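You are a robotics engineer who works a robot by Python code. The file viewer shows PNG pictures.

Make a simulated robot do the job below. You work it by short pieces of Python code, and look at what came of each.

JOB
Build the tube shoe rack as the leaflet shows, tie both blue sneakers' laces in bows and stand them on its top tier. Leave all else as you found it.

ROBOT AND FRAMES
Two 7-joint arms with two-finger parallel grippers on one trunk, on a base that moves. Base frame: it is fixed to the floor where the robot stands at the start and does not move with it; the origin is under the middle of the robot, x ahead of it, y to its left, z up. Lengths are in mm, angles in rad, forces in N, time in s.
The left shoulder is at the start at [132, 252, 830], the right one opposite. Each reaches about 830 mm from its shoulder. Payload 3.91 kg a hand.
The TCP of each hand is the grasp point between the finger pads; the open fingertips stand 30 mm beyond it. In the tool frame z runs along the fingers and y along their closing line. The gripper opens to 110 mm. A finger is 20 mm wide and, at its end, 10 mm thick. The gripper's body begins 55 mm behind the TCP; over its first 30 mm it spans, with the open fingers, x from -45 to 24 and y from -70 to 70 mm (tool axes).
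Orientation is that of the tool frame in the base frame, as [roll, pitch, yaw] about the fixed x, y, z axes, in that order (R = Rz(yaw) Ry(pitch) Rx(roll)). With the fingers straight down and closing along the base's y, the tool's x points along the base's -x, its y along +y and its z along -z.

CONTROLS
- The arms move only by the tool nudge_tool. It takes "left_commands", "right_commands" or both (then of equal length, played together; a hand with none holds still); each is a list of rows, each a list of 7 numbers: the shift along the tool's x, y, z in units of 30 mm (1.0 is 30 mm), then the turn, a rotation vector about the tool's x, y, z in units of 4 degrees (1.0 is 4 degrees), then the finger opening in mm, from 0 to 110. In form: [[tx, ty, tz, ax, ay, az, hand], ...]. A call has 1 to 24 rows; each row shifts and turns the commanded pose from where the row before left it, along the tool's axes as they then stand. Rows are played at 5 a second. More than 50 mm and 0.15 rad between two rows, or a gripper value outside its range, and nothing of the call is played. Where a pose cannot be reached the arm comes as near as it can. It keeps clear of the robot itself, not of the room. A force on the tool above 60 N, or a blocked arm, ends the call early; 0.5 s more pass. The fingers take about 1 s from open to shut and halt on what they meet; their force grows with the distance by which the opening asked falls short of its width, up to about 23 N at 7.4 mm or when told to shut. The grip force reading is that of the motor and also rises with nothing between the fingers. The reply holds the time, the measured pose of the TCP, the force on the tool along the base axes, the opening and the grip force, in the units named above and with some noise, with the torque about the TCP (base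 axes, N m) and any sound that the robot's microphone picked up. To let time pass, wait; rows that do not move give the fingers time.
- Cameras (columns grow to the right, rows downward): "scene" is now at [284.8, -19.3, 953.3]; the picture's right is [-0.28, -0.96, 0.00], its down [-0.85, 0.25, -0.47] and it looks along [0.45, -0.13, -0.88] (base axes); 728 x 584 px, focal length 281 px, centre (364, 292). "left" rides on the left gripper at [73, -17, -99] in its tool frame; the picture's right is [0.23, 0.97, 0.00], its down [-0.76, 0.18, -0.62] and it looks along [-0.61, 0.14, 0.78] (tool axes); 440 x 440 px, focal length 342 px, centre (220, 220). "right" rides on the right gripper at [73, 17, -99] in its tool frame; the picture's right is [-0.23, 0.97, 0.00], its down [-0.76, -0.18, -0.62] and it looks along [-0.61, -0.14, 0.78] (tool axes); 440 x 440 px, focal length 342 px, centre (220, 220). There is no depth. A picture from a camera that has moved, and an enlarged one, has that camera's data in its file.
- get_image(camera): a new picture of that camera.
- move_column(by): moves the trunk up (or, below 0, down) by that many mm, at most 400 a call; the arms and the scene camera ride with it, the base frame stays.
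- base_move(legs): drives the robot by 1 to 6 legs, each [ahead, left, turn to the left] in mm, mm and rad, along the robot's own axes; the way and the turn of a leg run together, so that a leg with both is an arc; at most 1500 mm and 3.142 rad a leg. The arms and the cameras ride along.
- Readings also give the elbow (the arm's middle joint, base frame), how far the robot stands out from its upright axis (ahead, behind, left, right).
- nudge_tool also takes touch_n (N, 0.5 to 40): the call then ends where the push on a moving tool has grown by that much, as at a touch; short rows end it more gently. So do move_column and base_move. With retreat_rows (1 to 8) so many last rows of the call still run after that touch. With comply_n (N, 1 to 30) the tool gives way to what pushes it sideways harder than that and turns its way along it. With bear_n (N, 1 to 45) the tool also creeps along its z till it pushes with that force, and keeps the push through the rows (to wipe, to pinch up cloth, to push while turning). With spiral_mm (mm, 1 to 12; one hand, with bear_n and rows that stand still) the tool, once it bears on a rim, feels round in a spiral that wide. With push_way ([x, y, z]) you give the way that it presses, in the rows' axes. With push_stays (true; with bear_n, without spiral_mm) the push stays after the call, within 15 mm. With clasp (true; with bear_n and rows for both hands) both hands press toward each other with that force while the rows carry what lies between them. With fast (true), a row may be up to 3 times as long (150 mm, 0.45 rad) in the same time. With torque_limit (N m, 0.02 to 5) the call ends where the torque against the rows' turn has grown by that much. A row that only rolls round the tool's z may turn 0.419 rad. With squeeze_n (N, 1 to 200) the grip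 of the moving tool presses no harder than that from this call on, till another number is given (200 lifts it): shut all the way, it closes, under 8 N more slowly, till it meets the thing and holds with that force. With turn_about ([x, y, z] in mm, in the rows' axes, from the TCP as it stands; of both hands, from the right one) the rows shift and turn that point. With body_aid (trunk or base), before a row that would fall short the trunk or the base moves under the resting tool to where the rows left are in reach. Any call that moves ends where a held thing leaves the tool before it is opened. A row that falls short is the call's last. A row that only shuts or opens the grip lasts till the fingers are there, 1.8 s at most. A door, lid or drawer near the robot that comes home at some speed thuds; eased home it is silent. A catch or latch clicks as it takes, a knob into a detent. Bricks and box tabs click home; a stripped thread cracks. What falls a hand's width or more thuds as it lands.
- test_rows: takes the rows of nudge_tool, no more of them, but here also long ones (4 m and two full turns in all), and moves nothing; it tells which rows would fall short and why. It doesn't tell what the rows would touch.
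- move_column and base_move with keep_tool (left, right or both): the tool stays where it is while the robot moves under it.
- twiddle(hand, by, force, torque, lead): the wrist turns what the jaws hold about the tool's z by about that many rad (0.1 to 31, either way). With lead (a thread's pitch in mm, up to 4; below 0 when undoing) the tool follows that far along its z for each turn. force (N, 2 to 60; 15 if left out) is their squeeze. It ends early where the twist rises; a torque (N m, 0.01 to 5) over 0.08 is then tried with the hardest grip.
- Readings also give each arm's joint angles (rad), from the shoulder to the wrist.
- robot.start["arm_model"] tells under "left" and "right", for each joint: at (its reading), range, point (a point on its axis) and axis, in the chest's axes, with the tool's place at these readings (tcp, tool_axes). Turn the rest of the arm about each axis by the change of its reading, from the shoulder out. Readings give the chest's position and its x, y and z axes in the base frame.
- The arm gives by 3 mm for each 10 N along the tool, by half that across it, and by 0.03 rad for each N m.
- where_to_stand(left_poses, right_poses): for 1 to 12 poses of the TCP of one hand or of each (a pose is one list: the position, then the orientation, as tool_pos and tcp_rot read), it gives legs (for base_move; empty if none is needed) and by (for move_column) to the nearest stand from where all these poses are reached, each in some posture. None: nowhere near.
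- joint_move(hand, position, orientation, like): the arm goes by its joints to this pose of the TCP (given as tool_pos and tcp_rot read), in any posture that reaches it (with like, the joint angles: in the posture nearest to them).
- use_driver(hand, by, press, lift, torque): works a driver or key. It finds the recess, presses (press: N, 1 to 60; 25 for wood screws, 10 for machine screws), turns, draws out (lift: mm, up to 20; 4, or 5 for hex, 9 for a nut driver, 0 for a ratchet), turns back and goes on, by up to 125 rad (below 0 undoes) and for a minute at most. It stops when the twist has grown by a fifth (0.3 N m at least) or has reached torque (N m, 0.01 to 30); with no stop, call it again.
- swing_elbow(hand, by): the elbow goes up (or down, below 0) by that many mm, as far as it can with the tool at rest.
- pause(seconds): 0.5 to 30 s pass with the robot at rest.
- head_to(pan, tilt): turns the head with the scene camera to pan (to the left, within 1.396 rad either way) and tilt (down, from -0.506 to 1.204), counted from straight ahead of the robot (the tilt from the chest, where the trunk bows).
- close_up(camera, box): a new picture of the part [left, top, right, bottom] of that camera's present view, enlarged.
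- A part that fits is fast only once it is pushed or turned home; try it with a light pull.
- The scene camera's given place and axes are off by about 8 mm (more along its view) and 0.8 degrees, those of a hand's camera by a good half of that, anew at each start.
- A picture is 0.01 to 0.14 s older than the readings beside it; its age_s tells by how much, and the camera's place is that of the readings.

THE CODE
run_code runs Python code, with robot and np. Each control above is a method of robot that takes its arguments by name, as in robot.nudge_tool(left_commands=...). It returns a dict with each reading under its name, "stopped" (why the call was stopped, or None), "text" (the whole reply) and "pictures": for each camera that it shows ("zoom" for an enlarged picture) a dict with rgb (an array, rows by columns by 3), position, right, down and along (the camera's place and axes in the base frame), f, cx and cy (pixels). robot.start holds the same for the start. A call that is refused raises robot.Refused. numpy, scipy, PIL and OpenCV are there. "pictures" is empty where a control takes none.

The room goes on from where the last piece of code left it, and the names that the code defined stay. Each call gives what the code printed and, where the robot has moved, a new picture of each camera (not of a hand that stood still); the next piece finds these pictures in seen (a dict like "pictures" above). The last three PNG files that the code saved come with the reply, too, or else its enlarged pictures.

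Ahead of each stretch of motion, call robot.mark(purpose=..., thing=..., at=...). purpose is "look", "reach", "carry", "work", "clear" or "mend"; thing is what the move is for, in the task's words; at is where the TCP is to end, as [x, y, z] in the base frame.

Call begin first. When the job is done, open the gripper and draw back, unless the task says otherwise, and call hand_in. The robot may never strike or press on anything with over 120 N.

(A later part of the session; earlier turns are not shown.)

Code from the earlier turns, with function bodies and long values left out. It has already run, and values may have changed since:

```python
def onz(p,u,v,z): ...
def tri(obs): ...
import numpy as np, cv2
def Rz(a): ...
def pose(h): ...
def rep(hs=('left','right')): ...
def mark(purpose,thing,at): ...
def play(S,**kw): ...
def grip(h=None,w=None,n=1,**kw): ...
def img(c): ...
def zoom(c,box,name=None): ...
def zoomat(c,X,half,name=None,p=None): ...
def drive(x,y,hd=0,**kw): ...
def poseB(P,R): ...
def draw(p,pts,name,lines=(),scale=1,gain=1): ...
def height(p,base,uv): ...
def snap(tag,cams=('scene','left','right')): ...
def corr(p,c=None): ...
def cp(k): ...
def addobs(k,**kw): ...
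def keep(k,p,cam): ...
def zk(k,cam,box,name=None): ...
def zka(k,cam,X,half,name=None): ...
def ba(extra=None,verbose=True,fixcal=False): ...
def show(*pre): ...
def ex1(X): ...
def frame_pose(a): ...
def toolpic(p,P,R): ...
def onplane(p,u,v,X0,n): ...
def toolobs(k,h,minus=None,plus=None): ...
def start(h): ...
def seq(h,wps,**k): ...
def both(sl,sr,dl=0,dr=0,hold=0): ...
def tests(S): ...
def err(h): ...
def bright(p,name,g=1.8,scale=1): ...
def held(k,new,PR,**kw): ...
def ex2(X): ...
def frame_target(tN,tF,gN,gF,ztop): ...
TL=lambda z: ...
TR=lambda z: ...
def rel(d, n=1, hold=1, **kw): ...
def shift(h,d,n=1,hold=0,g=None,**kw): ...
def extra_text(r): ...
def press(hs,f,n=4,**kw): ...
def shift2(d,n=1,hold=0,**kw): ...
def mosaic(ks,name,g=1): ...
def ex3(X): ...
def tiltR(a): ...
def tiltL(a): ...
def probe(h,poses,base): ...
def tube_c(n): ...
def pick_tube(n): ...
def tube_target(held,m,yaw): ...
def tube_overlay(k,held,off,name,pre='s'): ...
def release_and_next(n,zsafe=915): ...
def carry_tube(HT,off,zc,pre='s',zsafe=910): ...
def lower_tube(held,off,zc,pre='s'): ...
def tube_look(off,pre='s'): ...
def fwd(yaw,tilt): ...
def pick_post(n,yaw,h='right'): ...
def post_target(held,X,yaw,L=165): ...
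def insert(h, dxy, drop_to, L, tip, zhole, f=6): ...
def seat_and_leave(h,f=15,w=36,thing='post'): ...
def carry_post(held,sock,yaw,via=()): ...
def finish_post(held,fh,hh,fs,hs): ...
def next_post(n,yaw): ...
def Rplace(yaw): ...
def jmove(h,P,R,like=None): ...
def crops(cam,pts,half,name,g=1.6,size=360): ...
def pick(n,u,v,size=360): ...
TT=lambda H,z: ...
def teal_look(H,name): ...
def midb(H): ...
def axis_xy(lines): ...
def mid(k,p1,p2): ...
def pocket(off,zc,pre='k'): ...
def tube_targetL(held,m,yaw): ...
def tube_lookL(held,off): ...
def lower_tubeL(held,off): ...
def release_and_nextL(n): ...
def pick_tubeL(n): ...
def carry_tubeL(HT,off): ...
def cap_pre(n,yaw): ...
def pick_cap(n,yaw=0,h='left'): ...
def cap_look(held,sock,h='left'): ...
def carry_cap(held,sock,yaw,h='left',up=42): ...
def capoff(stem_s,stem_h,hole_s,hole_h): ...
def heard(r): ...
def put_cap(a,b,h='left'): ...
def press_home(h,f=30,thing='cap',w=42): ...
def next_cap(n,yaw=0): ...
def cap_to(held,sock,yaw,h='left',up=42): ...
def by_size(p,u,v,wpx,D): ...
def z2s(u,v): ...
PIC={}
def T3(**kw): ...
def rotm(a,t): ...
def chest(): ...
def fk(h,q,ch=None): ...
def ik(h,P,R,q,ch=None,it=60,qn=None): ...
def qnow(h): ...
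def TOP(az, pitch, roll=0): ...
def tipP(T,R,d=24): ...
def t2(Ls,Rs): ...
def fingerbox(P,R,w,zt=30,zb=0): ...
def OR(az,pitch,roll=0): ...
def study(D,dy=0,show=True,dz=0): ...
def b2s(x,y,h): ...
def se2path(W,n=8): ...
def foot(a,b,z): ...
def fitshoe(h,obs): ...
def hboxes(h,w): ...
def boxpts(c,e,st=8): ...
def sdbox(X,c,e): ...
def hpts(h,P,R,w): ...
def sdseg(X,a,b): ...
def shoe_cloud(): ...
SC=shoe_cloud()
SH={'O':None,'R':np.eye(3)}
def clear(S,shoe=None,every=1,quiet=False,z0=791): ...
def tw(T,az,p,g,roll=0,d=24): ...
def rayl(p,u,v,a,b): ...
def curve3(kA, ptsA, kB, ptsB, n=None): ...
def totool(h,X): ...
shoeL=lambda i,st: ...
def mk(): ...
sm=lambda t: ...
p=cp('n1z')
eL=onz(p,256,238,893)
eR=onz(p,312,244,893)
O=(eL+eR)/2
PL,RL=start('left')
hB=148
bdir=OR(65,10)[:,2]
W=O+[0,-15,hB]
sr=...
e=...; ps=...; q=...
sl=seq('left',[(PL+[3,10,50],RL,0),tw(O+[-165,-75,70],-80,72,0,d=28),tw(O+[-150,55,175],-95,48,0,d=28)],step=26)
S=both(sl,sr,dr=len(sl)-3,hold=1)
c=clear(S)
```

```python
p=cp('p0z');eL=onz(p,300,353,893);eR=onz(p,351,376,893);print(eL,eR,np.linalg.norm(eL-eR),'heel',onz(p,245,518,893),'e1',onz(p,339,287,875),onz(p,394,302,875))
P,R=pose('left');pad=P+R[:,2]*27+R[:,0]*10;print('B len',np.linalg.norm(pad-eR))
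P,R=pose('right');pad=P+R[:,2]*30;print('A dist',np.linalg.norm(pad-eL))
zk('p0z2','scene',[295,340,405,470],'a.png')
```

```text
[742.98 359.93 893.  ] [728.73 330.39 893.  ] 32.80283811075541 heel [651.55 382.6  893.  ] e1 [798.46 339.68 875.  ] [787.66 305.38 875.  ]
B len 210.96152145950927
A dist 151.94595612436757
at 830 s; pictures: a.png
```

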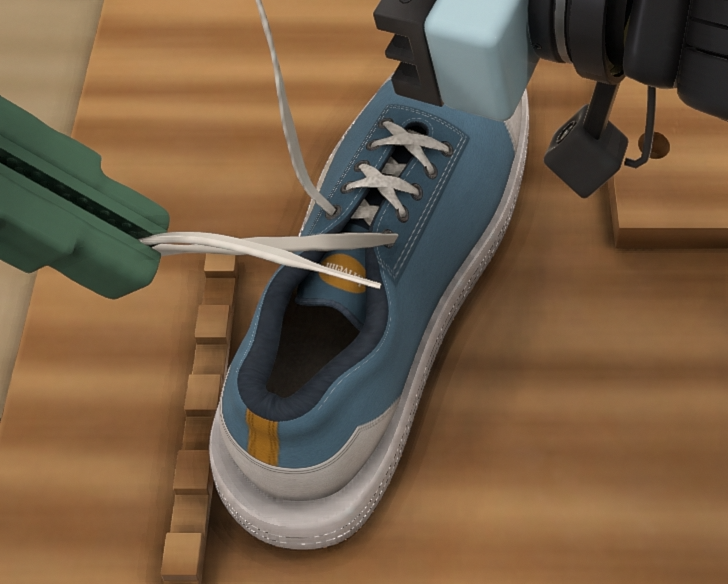

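```python
O=(eL+eR)/2;SH['O']=O;SH['R']=Rz(-22)
RBAR=OR(65,10);bdir=RBAR[:,2];nn=np.array([-0.906,0.423,0]);bh=np.array([0.423,0.906,0])
W=np.array([729,331,1010.])
sr=seq('right',[tw(W+bdir*45,65,10,0,d=17)],step=14)
def car(a,z,l,az,p,g=0):
    R=OR(az,p);return (W+nn*a+bh*l+[0,0,z]-R[:,2]*27-R[:,0]*8,R,g)
sl=seq('left',[car(112,52,24,-96,56),car(60,78,10,-100,66),car(0,86,4,-102,70),car(-45,55,6,-102,72),car(-66,15,8,-102,74),car(-60,-15,9,-102,75)],step=17)
print(len(sl),len(sr))
S=both(sl[:2]+[sl[1]]*2+sl[2:],sr,hold=1);tests(S);c=clear(S)
```

```text
18 6
every row is in reach
arms 162.0@20  | fingers 26.6@20 rfinb/finb | hand-arm 91.3@20 lbody | hands 10.3@16 ltipb/body | l_armz 294.7@0  | l_bench 278.8@19 body | l_jmarg 22.2@0  | l_shoe 175.2@19 body | l_tipbench 200.6@20 tipb | l_tipshoe 105.9@19 tipb | r_armz 189.2@5  | r_bench 125.1@5 cam | r_jmarg 57.8@20  | r_shoe 67.0@20 cam | r_tipbench 199.1@20 tipb | r_tipshoe 98.0@5 tipa | rack 45.8@0 rarm
at 830 s; pictures: scene
```

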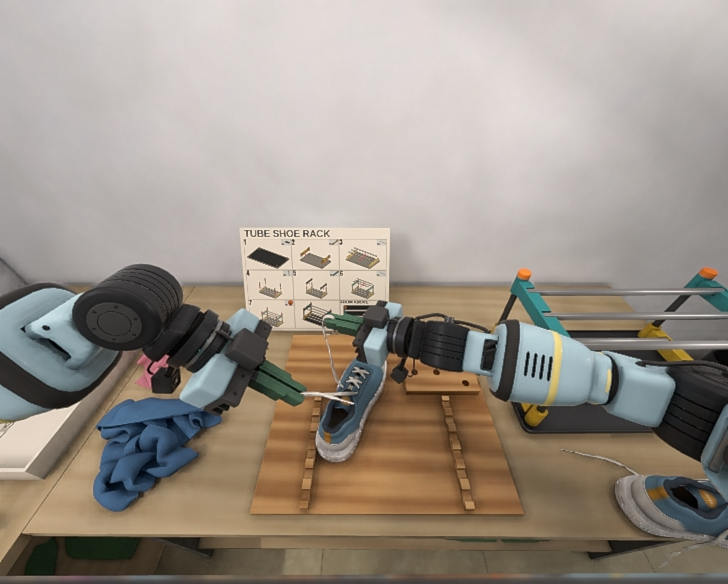

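```python
sl=seq('left',[car(112,52,24,-96,56),car(60,78,10,-100,66),car(0,86,5,-102,70),car(-45,55,10,-102,72),car(-64,12,13,-102,74)],step=17)
S=both(sl[:2]+[sl[1]]*2+sl[2:],sr,hold=1);c=clear(S,quiet=True);print(c['hands'],c['fingers'])
mark('work','laces of the left sneaker (starting knot)',sl[-1][0])
r=play(S);rep();snap('p1');zk('p1z','scene',[290,300,430,440],'a.png')
```

```text
(15.2, 15, 'ltipb/body') (34.8, 16, 'rfinb/tipb')
left P [ 791.88  313.81 1049.8 ] z [-0.056, -0.273, -0.961] y [0.979, -0.204, 0.001] F [-0.34 -0.5  -0.2 ] T [-0.03, -0.03, 0.02] w 2.3 gf 23.4 q [1.5, 0.26, -1.26, 1.46, 1.47, -1.55, -0.63]
right P [ 742.08  356.53 1004.5 ] z [0.413, 0.893, -0.178] y [-0.908, 0.419, -0.002] F [0.06 0.85 0.2 ] T [0.01, 0.0, 0.03] w 2.8 gf 23.6 q [1.02, 0.6, -1.37, 1.92, 0.26, -0.21, 0.68]
t 834.4 stopped None []
at 836 s; pictures: scene, right, left, a.png
```

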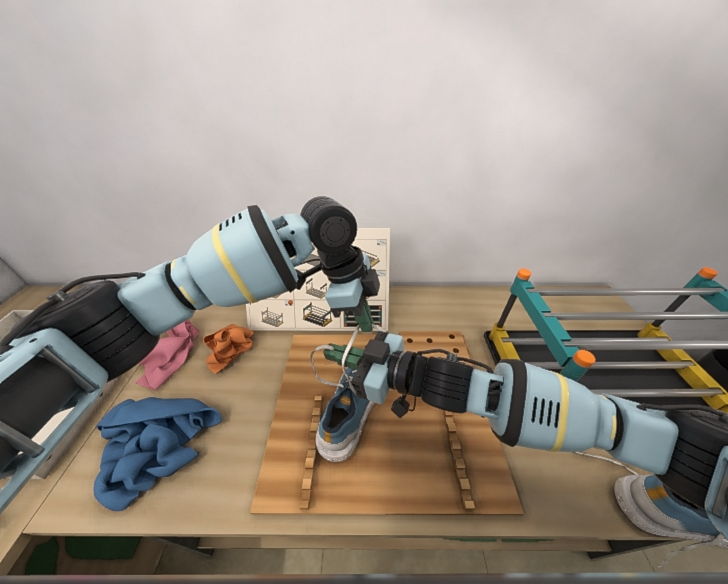

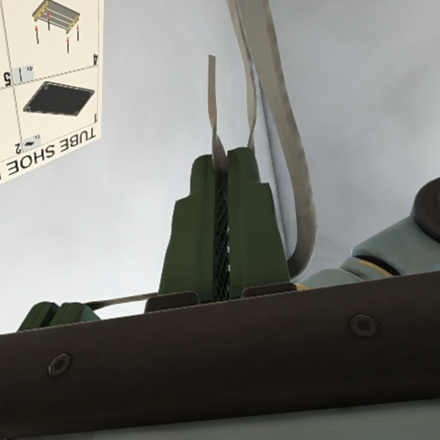

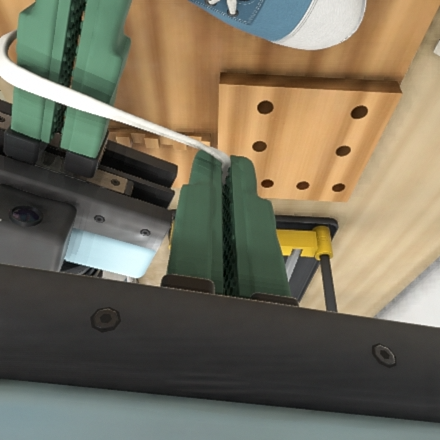

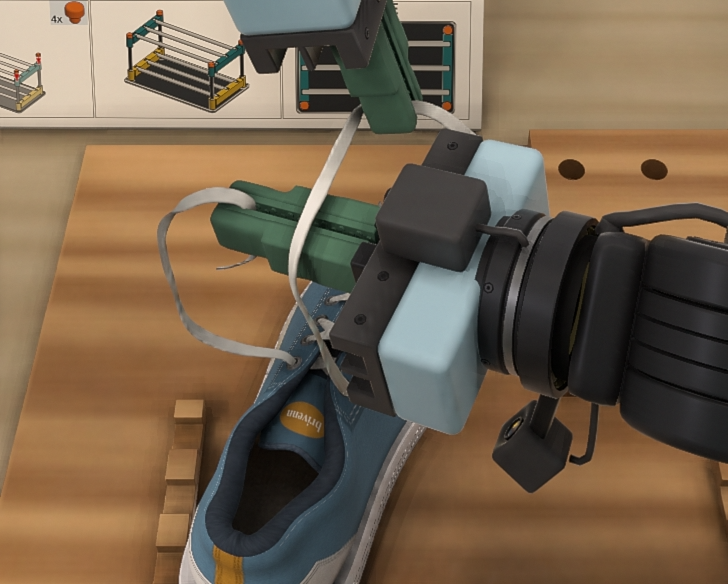

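```python
sl=seq('left',[car(-66,-15,13,-102,76),car(-56,-38,13,-102,78)],step=14)
S={'left':sl};c=clear(S)
if min(c['hands'][0],c['fingers'][0],c['hand-arm'][0])>6 and tests(S):
    mark('work','laces of the left sneaker (starting knot)',sl[-1][0])
    r=play(S);r=grip('left',22,n=2);rep();snap('p2');zk('p2z','scene',[290,300,430,440],'a.png')
```

```text
arms 142.9@4  | fingers 20.3@4 lfinb/finb | hand-arm 83.7@4 ldark | hands 6.8@4 lbody/dark | l_armz 310.0@4  | l_bench 257.7@4 body | l_jmarg 46.1@0  | l_shoe 154.1@4 body | l_tipbench 177.6@4 tipa | l_tipshoe 82.8@4 tipb | rack 60.4@4 rarm
every row is in reach
left P [ 784.89  317.03 1000.  ] z [-0.044, -0.205, -0.978] y [0.978, -0.208, -0.001] F [-0.96 -0.88  0.7 ] T [-0.01, 0.04, 0.0] w 22.4 gf 0.1 q [1.45, 0.26, -1.35, 1.46, 1.4, -1.51, -0.62]
right P [ 741.89  355.41 1006.1 ] z [0.414, 0.893, -0.177] y [-0.908, 0.42, -0.003] F [-0.29  0.57 -0.5 ] T [0.01, -0.04, 0.04] w 2.8 gf 23.0 q [1.01, 0.6, -1.37, 1.93, 0.26, -0.21, 0.68]
t 840.1 stopped None []
at 842 s; pictures: scene, left, a.png
```

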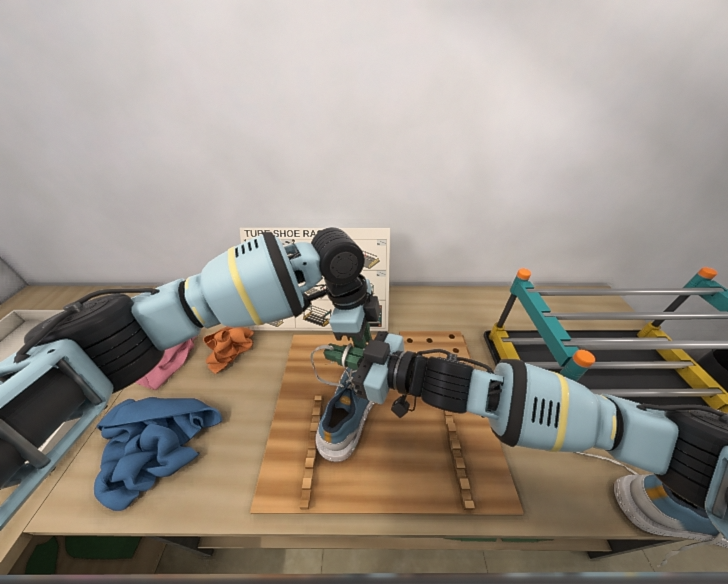

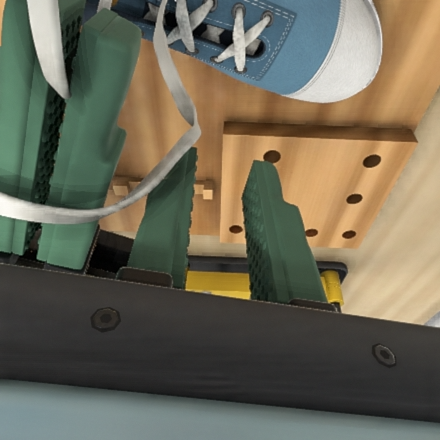

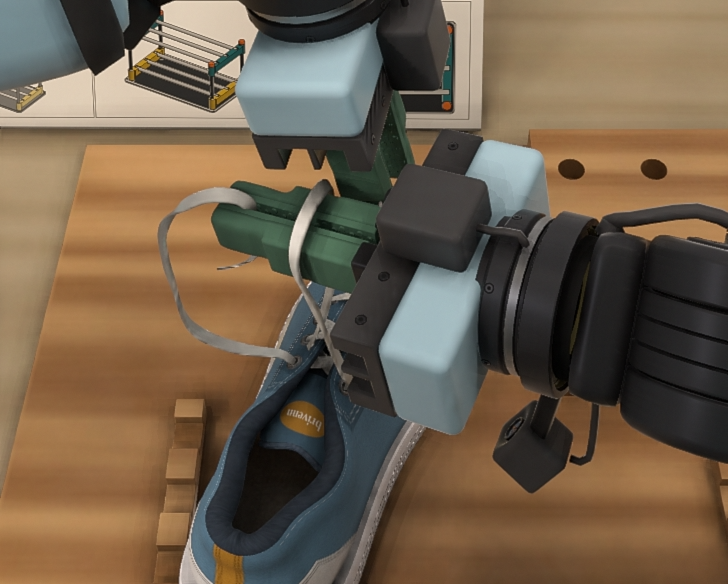

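```python
PL,RL=start('left')
def wpt(a,l,z): return W+nn*a+bh*l+[0,0,z]
RP=OR(-42,18);dP=RP[:,2]
X0=wpt(-35,13,-42)
sl=seq('left',[(PL-nn*16+bh*8+[0,0,22],RL,22),tw(wpt(-72,85,10),-90,62,20),tw(wpt(-10,135,10),-68,40,18),tw(wpt(55,110,0),-48,24,16),tw(X0-dP*105,-42,18,16)],step=22,ang=0.11)
S={'left':sl};c=clear(S);print(len(sl))
clear({'left':[tw(X0+dP*6,-42,18,16)]})
if min(c['hands'][0],c['fingers'][0],c['hand-arm'][0])>5 and tests(S):
    mark('work','laces of the left sneaker (starting knot)',sl[-1][0])
    r=play(S);rep();snap('p3');zk('p3z','scene',[290,310,420,430],'a.png');bright(PIC['p3l'],'b.png',1.3,2)
```

```text
arms 151.8@0  | fingers 17.1@0 lfinb/finb | hand-arm 89.8@0 lbody | hands 11.7@0 lbody/dark | l_armz 152.9@18  | l_bench 142.7@18 cam | l_jmarg 10.0@18  | l_shoe 110.5@18 cam | l_tipbench 186.6@0 tipb | l_tipshoe 90.5@0 tipb | rack 60.8@0 rarm
19
arms 162.2@0  | fingers -2.8@0 rtipa/fina | hand-arm 68.8@0 rbody | hands -8.8@0 lbody/body | l_armz 132.1@0  | l_bench 108.3@0 cam | l_jmarg 45.2@0  | l_shoe 3.4@0 cam | l_tipbench 163.8@0 tipb | l_tipshoe 67.6@0 tipb | rack 60.8@0 rarm
every row is in reach
left P [ 674.22  409.54 1009.7 ] z [0.709, -0.634, -0.308] y [0.667, 0.745, -0.0] F [ 0.27 -0.13 -1.1 ] T [0.02, 0.0, 0.01] w 16.0 gf 0.0 q [0.27, 0.75, -0.71, 2.42, 0.17, -0.7, 0.48]
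right P [ 742.07  355.32 1006.  ] z [0.414, 0.893, -0.177] y [-0.908, 0.42, -0.003] F [-0.58 -0.06  0.6 ] T [-0.01, -0.02, -0.04] w 2.8 gf 23.4 q [1.02, 0.6, -1.37, 1.93, 0.26, -0.21, 0.68]
t 846.3 stopped None []
at 846 s; pictures: scene, left, a.png, b.png
```

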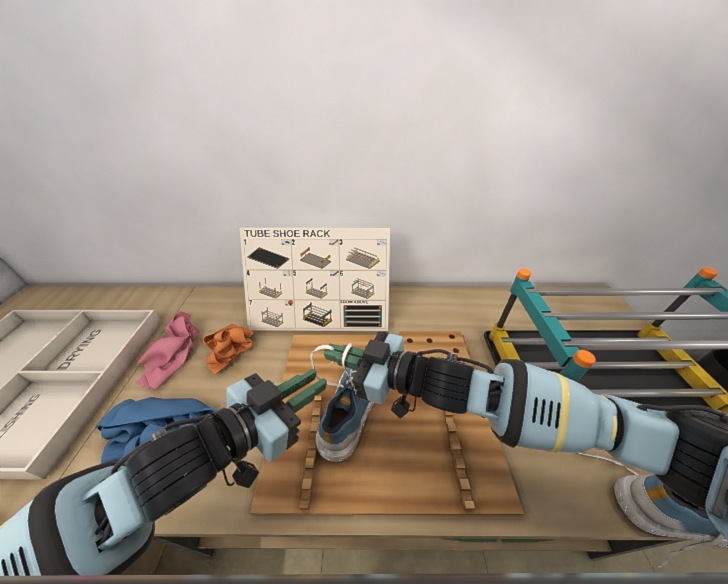

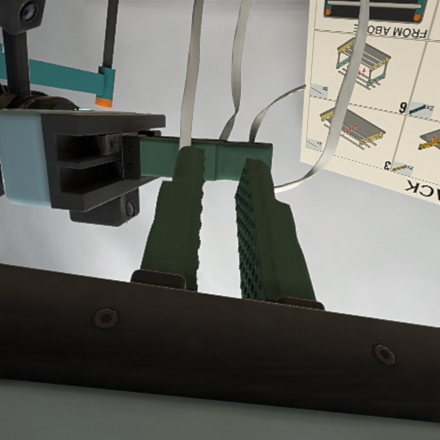

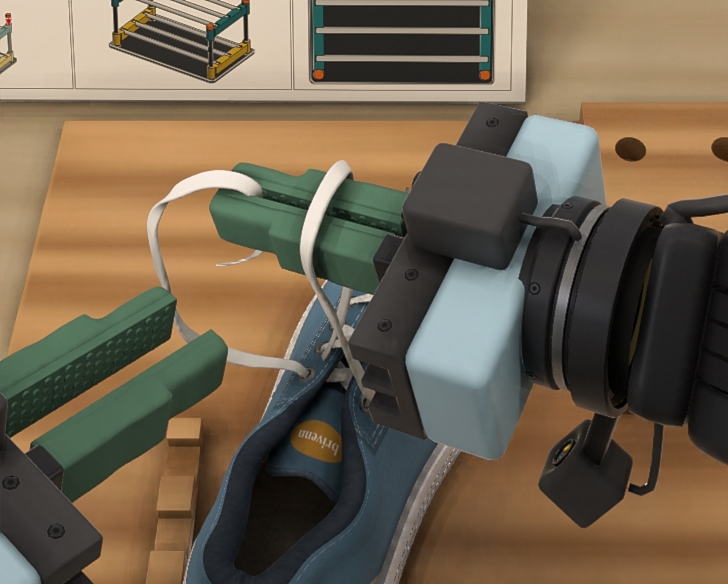

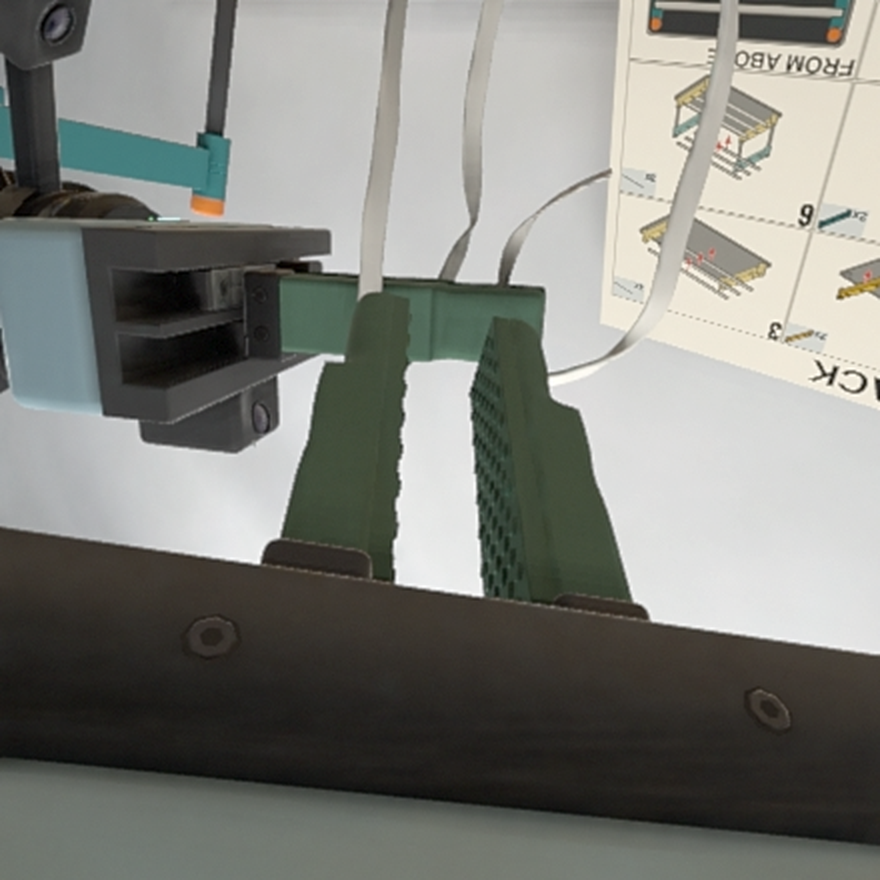

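```python
bright(PIC['p3r'],'a.png',1.3,2)
p=cp('p3l')
draw(cp('p3r'),[],'b.png',lines=[rayl(p,*uv,130,300) for uv in[(225,138),(236,110),(238,60),(245,2)]]+[rayl(p,*uv,120,200) for uv in[(186,140),(192,70),(198,2)]],scale=2,gain=1.3)
```

```text
at 846 s; pictures: a.png, b.png
```

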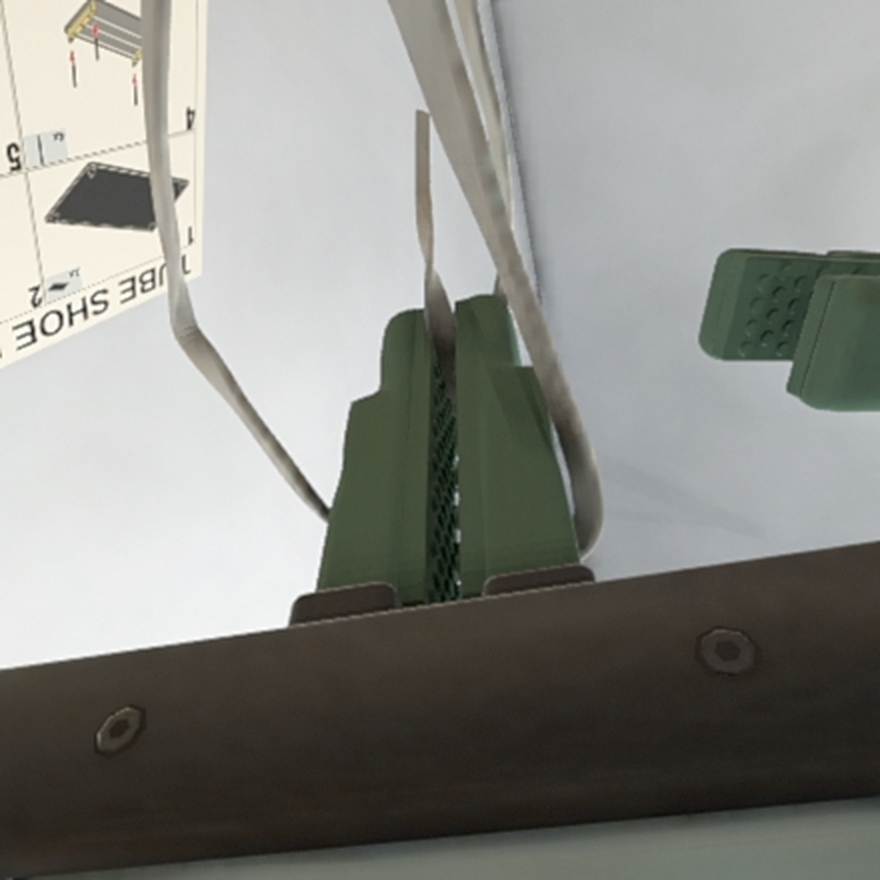

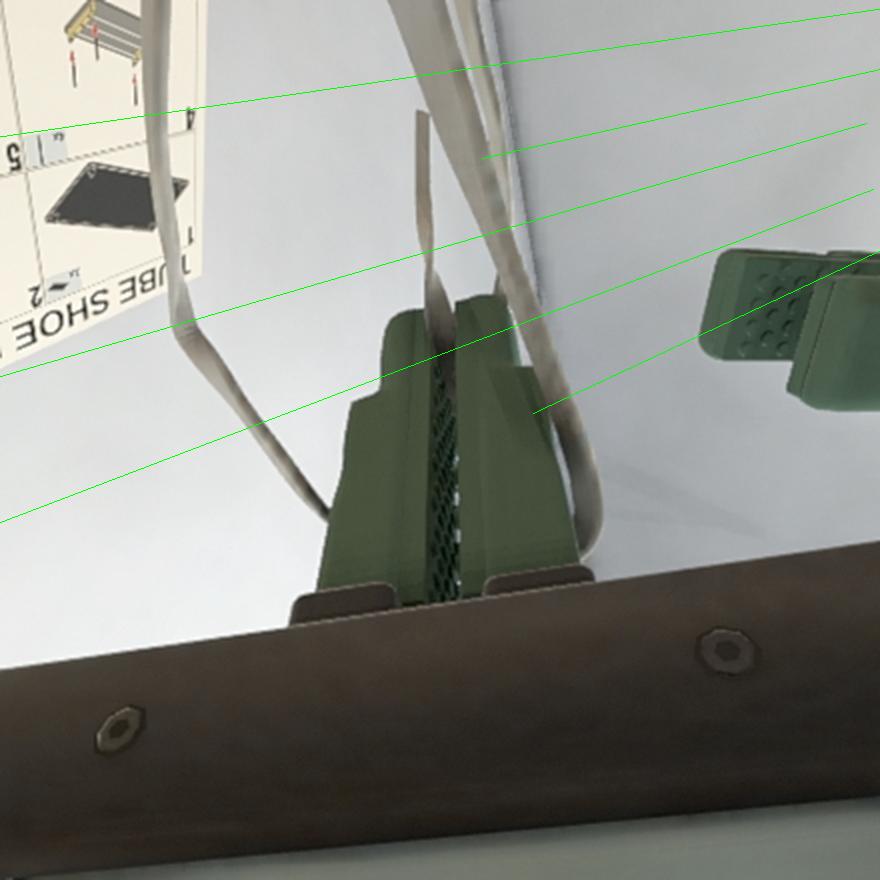

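```python
def loc(X): X=np.array(X)-W;return np.round(np.column_stack([X@nn,X@bh,X[...,2]]) if X.ndim>1 else np.array([X@nn,X@bh,X[2]]),1)
def c3(kA,ptsA,kB,ptsB):
    pa,pb=cp(kA),cp(kB);B=np.array(ptsB,float);t=np.linspace(0,len(B)-1,120);Bs=np.column_stack([np.interp(t,np.arange(len(B)),B[:,k]) for k in(0,1)]);out=[];es=[]
    for uv in ptsA:
        c=[tri([(pa,*uv),(pb,*b)]) for b in Bs];j=int(np.argmin([sum(x[1]) for x in c]));out.append(c[j][0]);es.append(round(sum(c[j][1]),1))
    print('res',es);return np.array(out)
HB=c3('p3l',[(225,138),(236,110),(236,80),(238,50),(245,2)],'p3r',[(165,260),(130,212),(93,166),(84,120),(78,60),(77,0)]);print(loc(HB))
SB=c3('p3l',[(186,140),(192,70),(198,2)],'p3r',[(293,270),(285,215),(262,150),(238,85),(210,0)]);print(loc(SB))
AT=c3('p3l',[(253,140),(262,115),(305,86)],'p3r',[(222,180),(215,135),(211,100),(211,55)]);print(loc(AT))
AS=c3('p3l',[(290,186),(325,158),(350,85),(365,2)],'p3r',[(250,150),(252,110),(247,60),(230,0)]);print(loc(AS))
print('left tips',loc(pose('left')[0]+pose('left')[1][:,2]*30))
```

```text
res [0.0, 0.0, 0.2, 0.2, 17.8]
[[-33.5  23.2 -14.4]
 [-40.3  25.2 -33.7]
 [-34.3  21.9 -51.8]
 [-27.5  20.3 -68.7]
 [-22.7  20.4 -84.4]]
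res [0.2, 0.2, 15.0]
[[ 17.2  11.4 -13.7]
 [ 11.3   6.  -49.9]
 [ 10.8   3.8 -74. ]]
res [0.0, 0.0, 0.6]
[[ -1.6  45.7 -20.8]
 [ -0.3  47.3 -35.5]
 [  2.4  66.  -54.6]]
res [8.6, 0.2, 0.2, 21.8]
[[ 10.9  74.5  -6.9]
 [ 13.3  86.4 -22.2]
 [ 14.7  86.9 -59. ]
 [ 16.2  82.2 -82. ]]
left tips [55.5 39.7 -9.5]
at 846 s; pictures: none, as the robot has not moved
```

```python
def dense(C,st=3):
    C=np.array(C);d=np.concatenate([[0],np.cumsum(np.linalg.norm(np.diff(C,axis=0),axis=1))]);t=np.arange(0,d[-1],st);return np.column_stack([np.interp(t,d,C[:,k]) for k in range(3)])
def quick(h,P,R,w,o,Po,Ro,wo,extra={}):
    B=hboxes(h,w);out={}
    Xo=hpts(o,Po,Ro,wo);Xf=np.vstack([v for k,v in Xo.items() if k[:3] in('tip','fin')]);Xb=np.vstack([v for k,v in Xo.items() if k[:3] not in('tip','fin')])
    f=lambda X:min(sdbox((X-P)@R,c,e).min() for c,e in B.values())
    out['ofing']=f(Xf);out['obody']=f(Xb);out['shoe']=f(SC@SH['R'].T+SH['O'])
    for k,X in extra.items(): out[k]=f(X)
    return {k:round(float(v),1) for k,v in out.items()}
PR,RR=pose('right');res=[]
for up in(0,22):
  for zt in(-48,-60):
    Xt=np.array([np.interp(-(W[2]+zt),-HB[1:,2],HB[1:,k]) for k in range(3)])+[0,0,up]
    for az in(-34,-42,-50):
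      for pt in(0,8,16):
        for ro in(0,-20,20):
            R=OR(az,pt,ro);P=Xt-R[:,2]*19
            q=quick('left',P,R,14,'right',PR+[0,0,up],RR,3,{'Atail':dense(AT)+[0,0,up],'Bst':dense(SB)+[0,0,up]})
            res.append((min(q['ofing'],q['obody'],q['shoe']),up,zt,az,pt,ro,q))
res.sort(key=lambda x:-(min(x[0],8)+min(x[6]['Atail'],2)))
for x in res[:12]: print(x)
```

```text
(7.3, 22, -60, -42, 16, -20, {'ofing': 16.2, 'obody': 7.3, 'shoe': 8.2, 'Atail': 1.7, 'Bst': 2.9})
(8.1, 22, -60, -42, 8, 20, {'ofing': 17.0, 'obody': 29.7, 'shoe': 8.1, 'Atail': 0.7, 'Bst': 3.2})
(6.3, 22, -60, -34, 16, 20, {'ofing': 11.6, 'obody': 11.7, 'shoe': 6.3, 'Atail': 2.7, 'Bst': -1.7})
(8.4, 22, -60, -50, 0, 20, {'ofing': 23.9, 'obody': 44.5, 'shoe': 8.4, 'Atail': 0.3, 'Bst': 8.1})
(9.4, 0, -60, -42, 16, 20, {'ofing': 9.4, 'obody': 18.4, 'shoe': 11.1, 'Atail': -2.3, 'Bst': 2.8})
(9.4, 22, -60, -42, 16, 20, {'ofing': 9.4, 'obody': 18.4, 'shoe': 20.5, 'Atail': -2.3, 'Bst': 2.8})
(13.2, 22, -60, -50, 16, -20, {'ofing': 13.2, 'obody': 19.0, 'shoe': 14.9, 'Atail': -2.5, 'Bst': 7.7})
(12.9, 0, -60, -50, 8, 20, {'ofing': 16.7, 'obody': 35.0, 'shoe': 12.9, 'Atail': -2.7, 'Bst': 7.9})
(16.7, 22, -60, -50, 8, 20, {'ofing': 16.7, 'obody': 35.0, 'shoe': 20.6, 'Atail': -2.7, 'Bst': 7.9})
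(10.9, 22, -60, -50, 16, 0, {'ofing': 12.3, 'obody': 15.5, 'shoe': 10.9, 'Atail': -4.4, 'Bst': 9.0})
(4.4, 22, -60, -42, 16, 0, {'ofing': 14.8, 'obody': 4.5, 'shoe': 4.4, 'Atail': -1.4, 'Bst': 3.9})
(8.8, 0, -60, -50, 16, 20, {'ofing': 8.8, 'obody': 25.9, 'shoe': 24.3, 'Atail': -5.7, 'Bst': 7.5})
at 846 s; pictures: none, as the robot has not moved
```

```python
Xt=np.array([np.interp(-(W[2]-58),-HB[1:,2],HB[1:,k]) for k in range(3)]);print(loc(Xt))
RP=OR(-42,16,20);dP=RP[:,2]
sl=seq('left',[(Xt-dP*(85+30),RP,7),(Xt-dP*(28+30),RP,7),(Xt-dP*(12+30),RP,19)],step=13,ang=0.08)
S={'left':sl+[sl[-1]]};c=clear(S)
if min(c['hands'][0],c['fingers'][0],c['hand-arm'][0],c['l_shoe'][0])>4 and tests(S):
    mark('work','laces of the left sneaker (starting knot)',Xt-dP*19)
    r=play(S);rep();snap('p4');zk('p4z','scene',[290,310,420,430],'a.png');bright(PIC['p4l'],'b.png',1.3,2);bright(PIC['p4r'],'c.png',1.3,2)
```

```text
[-31.9  21.3 -58. ]
arms 191.7@12  | fingers 5.8@11 rtipa/fina | hand-arm 100.7@11 rbody | hands 18.8@11 lbody/body | l_armz 133.1@11  | l_bench 86.1@11 cam | l_jmarg 10.8@0  | l_shoe 26.7@12 cam | l_tipbench 148.9@12 tipb | l_tipshoe 46.5@11 tipb | rack 60.4@0 rarm
every row is in reach
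left P [736.74 363.61 961.9 ] z [0.716, -0.643, -0.274] y [0.698, 0.638, 0.326] F [ 0.21  0.45 -0.9 ] T [-0.03, -0.02, 0.03] w 19.0 gf 0.2 q [0.46, 0.6, -0.89, 2.11, 0.06, -0.56, 0.22]
right P [ 742.12  355.19 1005.8 ] z [0.414, 0.892, -0.179] y [-0.907, 0.421, -0.002] F [-0.67 -0.02  0.5 ] T [-0.01, -0.04, 0.01] w 2.8 gf 23.4 q [1.02, 0.6, -1.37, 1.93, 0.26, -0.21, 0.68]
t 849.0 stopped None []
at 850 s; pictures: scene, left, a.png, b.png, c.png
```

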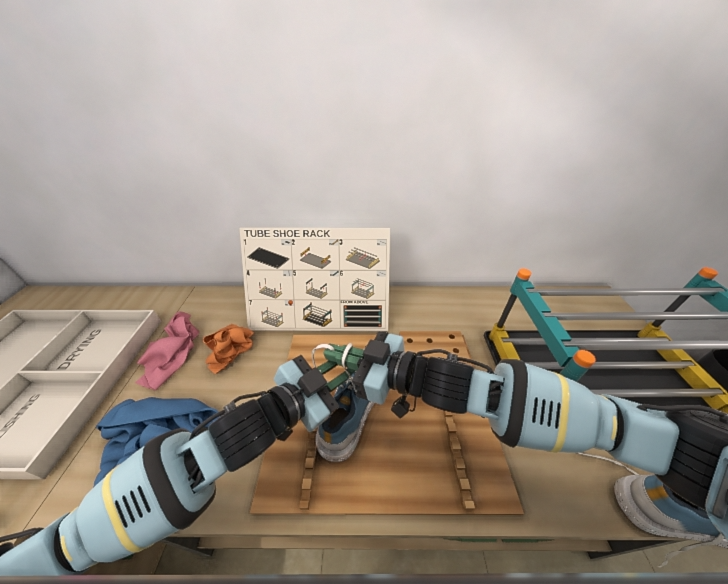

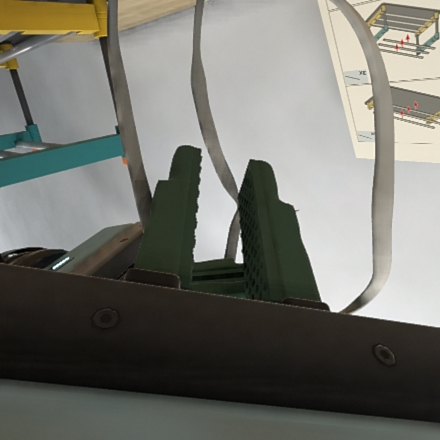

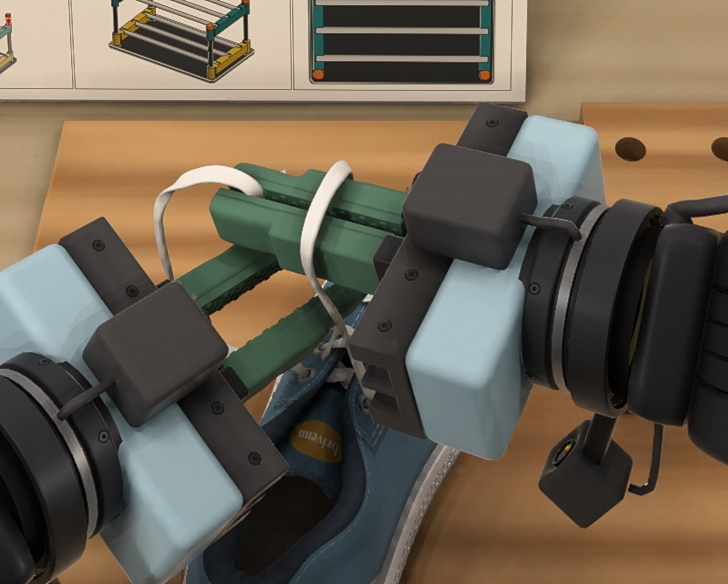

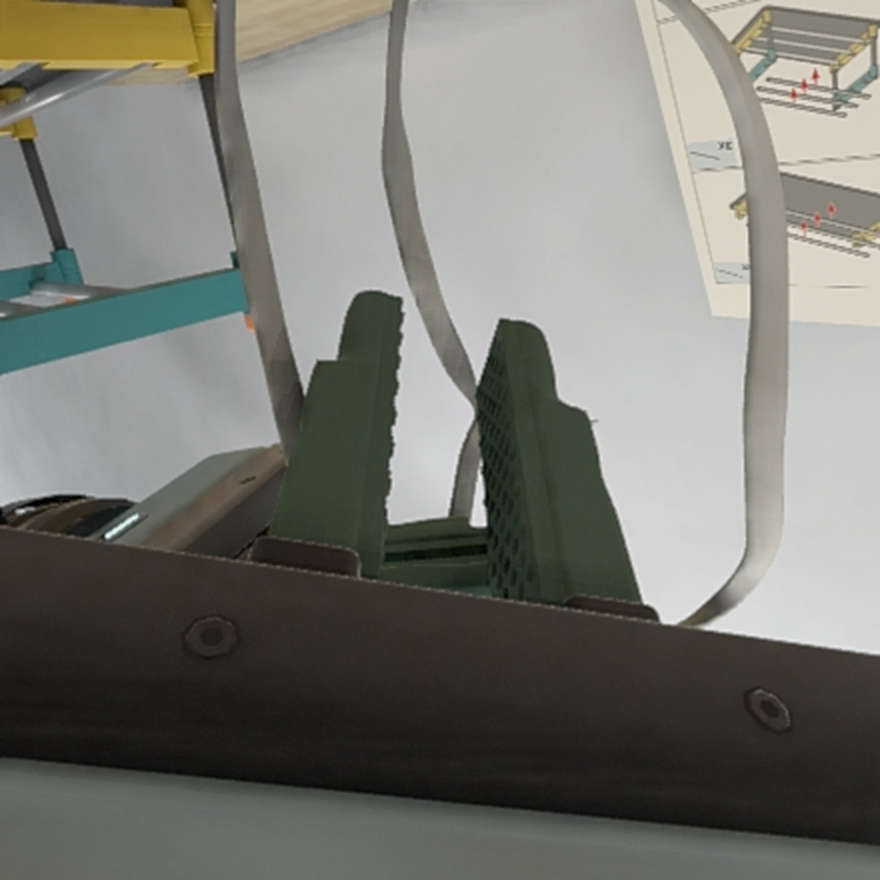

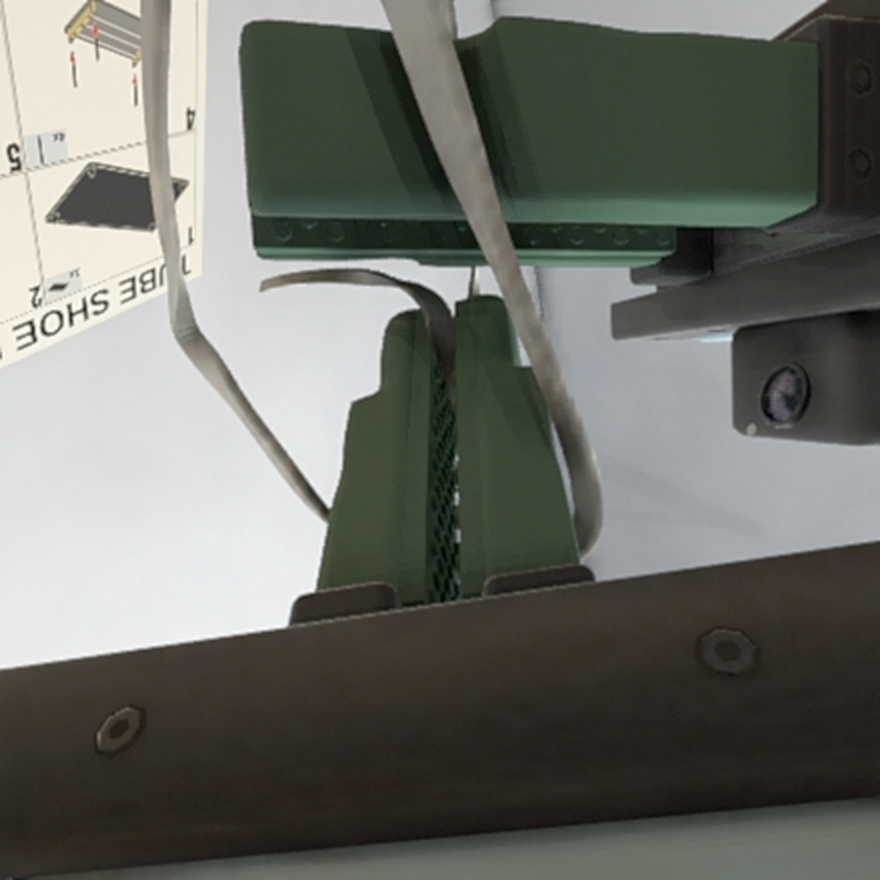

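```python
PL,RL=start('left')
S={'left':seq('left',[(PL+RL[:,2]*26,RL,19)],step=10)};c=clear(S)
if min(c['hands'][0],c['fingers'][0],c['l_shoe'][0])>2:
    r=play(S);snap('p5',('left','right'));r=grip('left',0);rep();snap('p6');bright(PIC['p5l'],'a.png',1.3,2);bright(PIC['p6l'],'b.png',1.3,2);bright(PIC['p6r'],'c.png',1.3,2)
```

```text
arms 172.6@3  | fingers 5.6@0 rtipa/fina | hand-arm 80.2@3 rbody | hands 8.0@3 lbody/tipa | l_armz 126.6@3  | l_bench 79.0@3 cam | l_jmarg 42.0@0  | l_shoe 10.1@3 cam | l_tipbench 141.7@3 tipb | l_tipshoe 45.3@3 finb | rack 59.8@0 rarm
left P [755.26 345.95 956.1 ] z [0.716, -0.643, -0.274] y [0.698, 0.638, 0.326] F [-0.31 -0.19 -0.1 ] T [-0.04, 0.02, -0.01] w 2.4 gf 23.1 q [0.51, 0.54, -0.91, 2.02, 0.06, -0.55, 0.21]
right P [ 742.12  355.19 1005.9 ] z [0.413, 0.893, -0.179] y [-0.908, 0.419, -0.002] F [-0.59  0.16 -0.1 ] T [-0.03, -0.02, 0.0] w 2.8 gf 22.7 q [1.02, 0.6, -1.37, 1.93, 0.26, -0.21, 0.68]
t 852.2 stopped None []
at 852 s; pictures: scene, left, a.png, b.png, c.png
```

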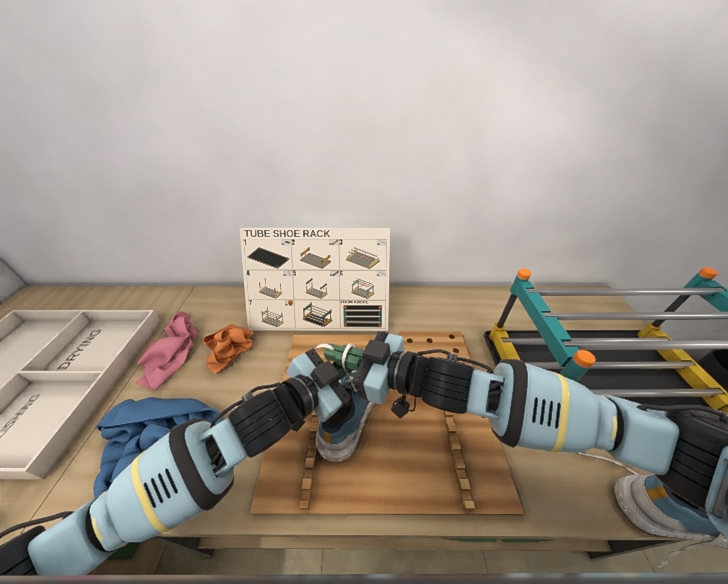

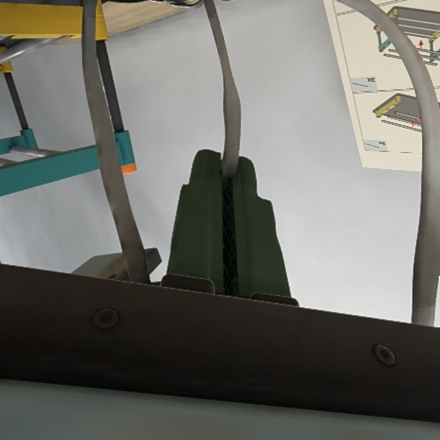

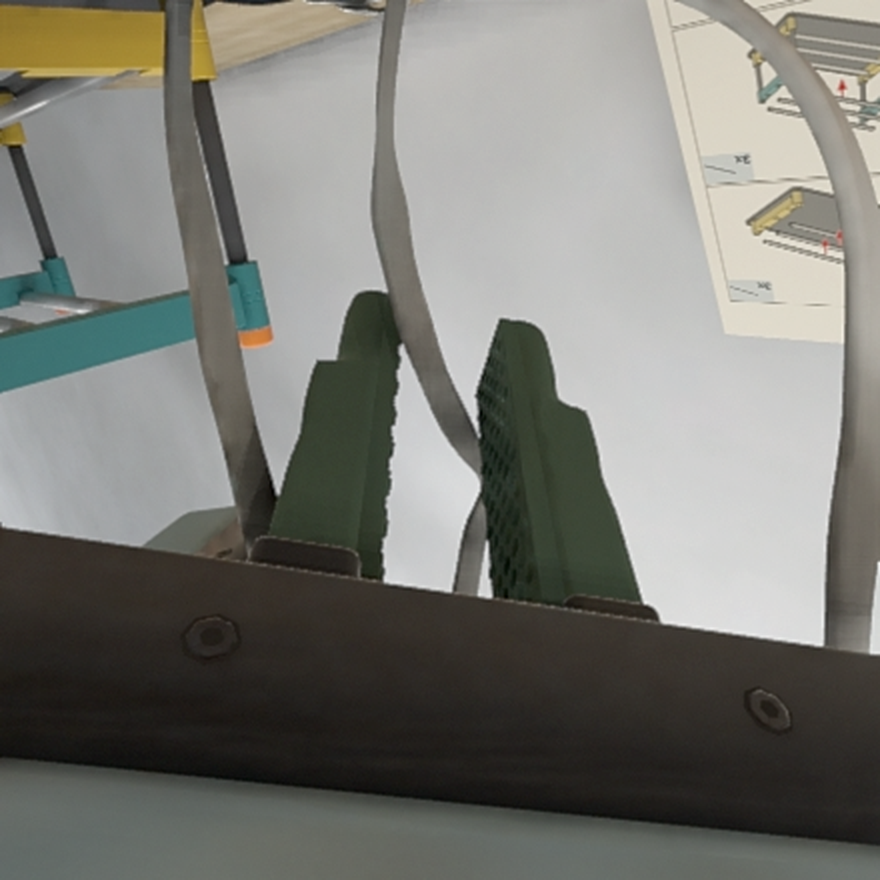

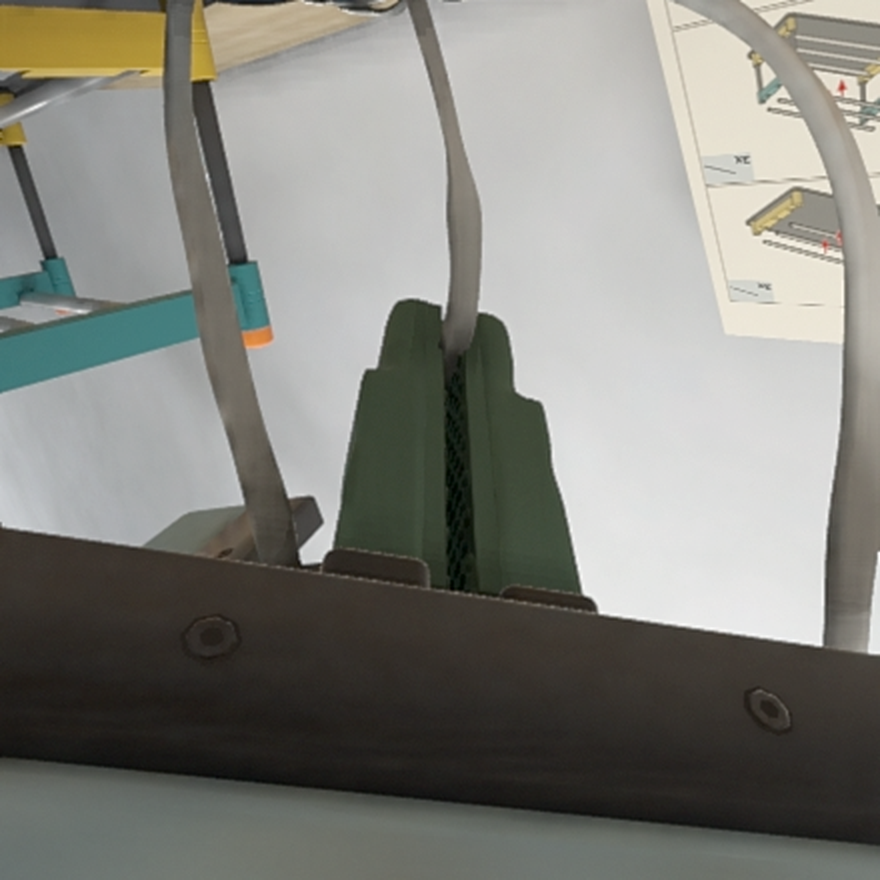

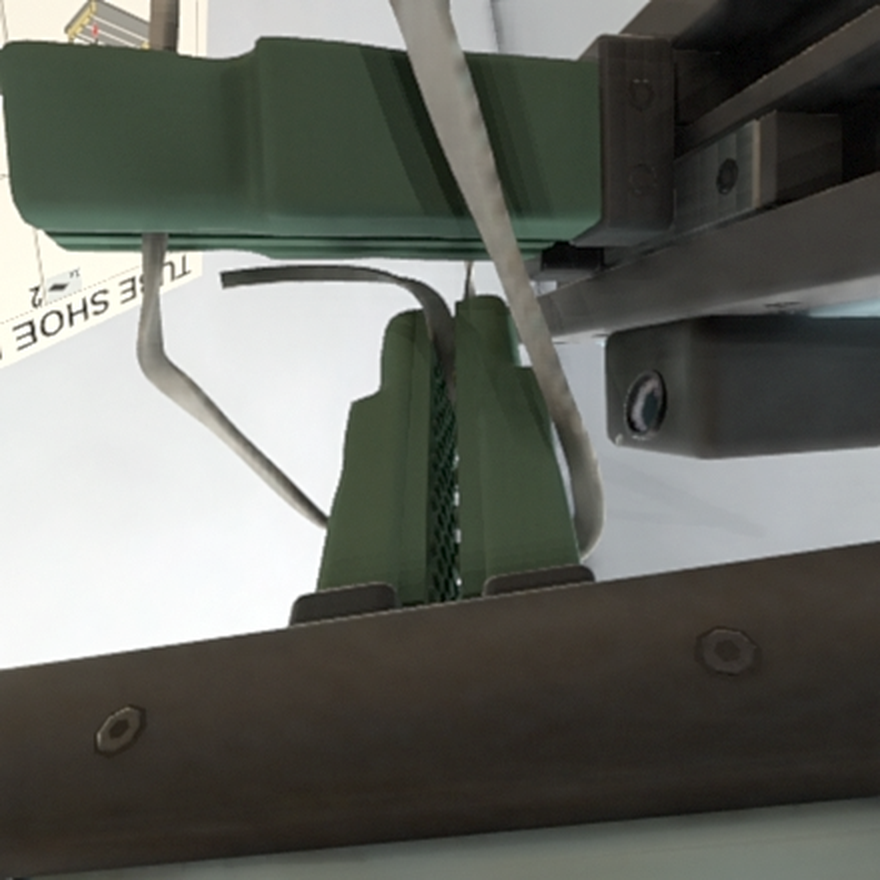

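```python
PL,RL=start('left');PR,RR=start('right')
sl=seq('left',[(PL-RL[:,2]*45,RL,0),tw(wpt(38,48,-46),-46,18,0,roll=14,d=14),tw(wpt(48,72,-58),-58,22,0,roll=6,d=14)],step=11,ang=0.07)
sr=seq('right',[(PR+[0,0,-6]-bh*12,RR,0),tw(wpt(0,-5,-24),65,20,0,d=17),tw(wpt(0,-38,-42),65,26,0,d=17)],step=12,ang=0.07)
print(len(sl),len(sr))
S=both(sl,sr,dr=4,hold=1);c=clear(S)
if min(c['hands'][0],c['fingers'][0],c['l_shoe'][0],c['r_shoe'][0])>2 and tests(S):
    mark('work','laces of the left sneaker (starting knot)',sl[-1][0])
    r=play(S);rep();snap('p7');zk('p7z','scene',[290,320,420,440],'a.png');bright(PIC['p7l'],'b.png',1.3,2);bright(PIC['p7r'],'c.png',1.3,2)
```

```text
11 9
arms 175.7@0  | fingers 9.6@0 lfina/tipa | hand-arm 83.4@0 rbody | hands 12.5@0 lbody/tipa | l_armz 127.4@0  | l_bench 80.6@0 cam | l_jmarg 29.6@6  | l_shoe 13.8@0 cam | l_tipbench 144.7@10 tipb | l_tipshoe 49.5@0 finb | r_armz 185.6@5  | r_bench 120.1@5 cam | r_jmarg 39.5@12  | r_shoe 67.0@3 cam | r_tipbench 162.3@12 tipa | r_tipshoe 65.6@13 tipb | rack 61.5@3 rarm
every row is in reach
STOPPED: stopped in row 12 (right hand): the force on the tool passed its limit at 61 N (the readings are from after the stop); the commanded pose is now the measured one
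left P [701.7  396.78 964.4 ] z [0.471, -0.813, -0.342] y [0.878, 0.469, 0.096] F [ 0.33 -5.99  0.4 ] T [0.0, -0.02, -0.09] w 2.5 gf 22.9 q [0.76, 0.92, -1.18, 2.14, 0.62, -0.29, 0.17]
right P [708.15 325.13 987.9 ] z [0.357, 0.868, -0.344] y [-0.922, 0.388, 0.022] F [ 0.3   5.92 -1.4 ] T [0.1, -0.01, 0.03] w 2.7 gf 22.4 q [1.15, 0.72, -1.53, 2.06, 0.41, -0.31, 0.66]
t 855.1 stopped stopped in row 12 (right hand): the force on the tool passed its limit at 61 N (the readings are from after the stop); the commanded pose is now the measured one []
at 856 s; hardest force stop 61 N; pictures: scene, right, left, a.png, b.png, c.png
```

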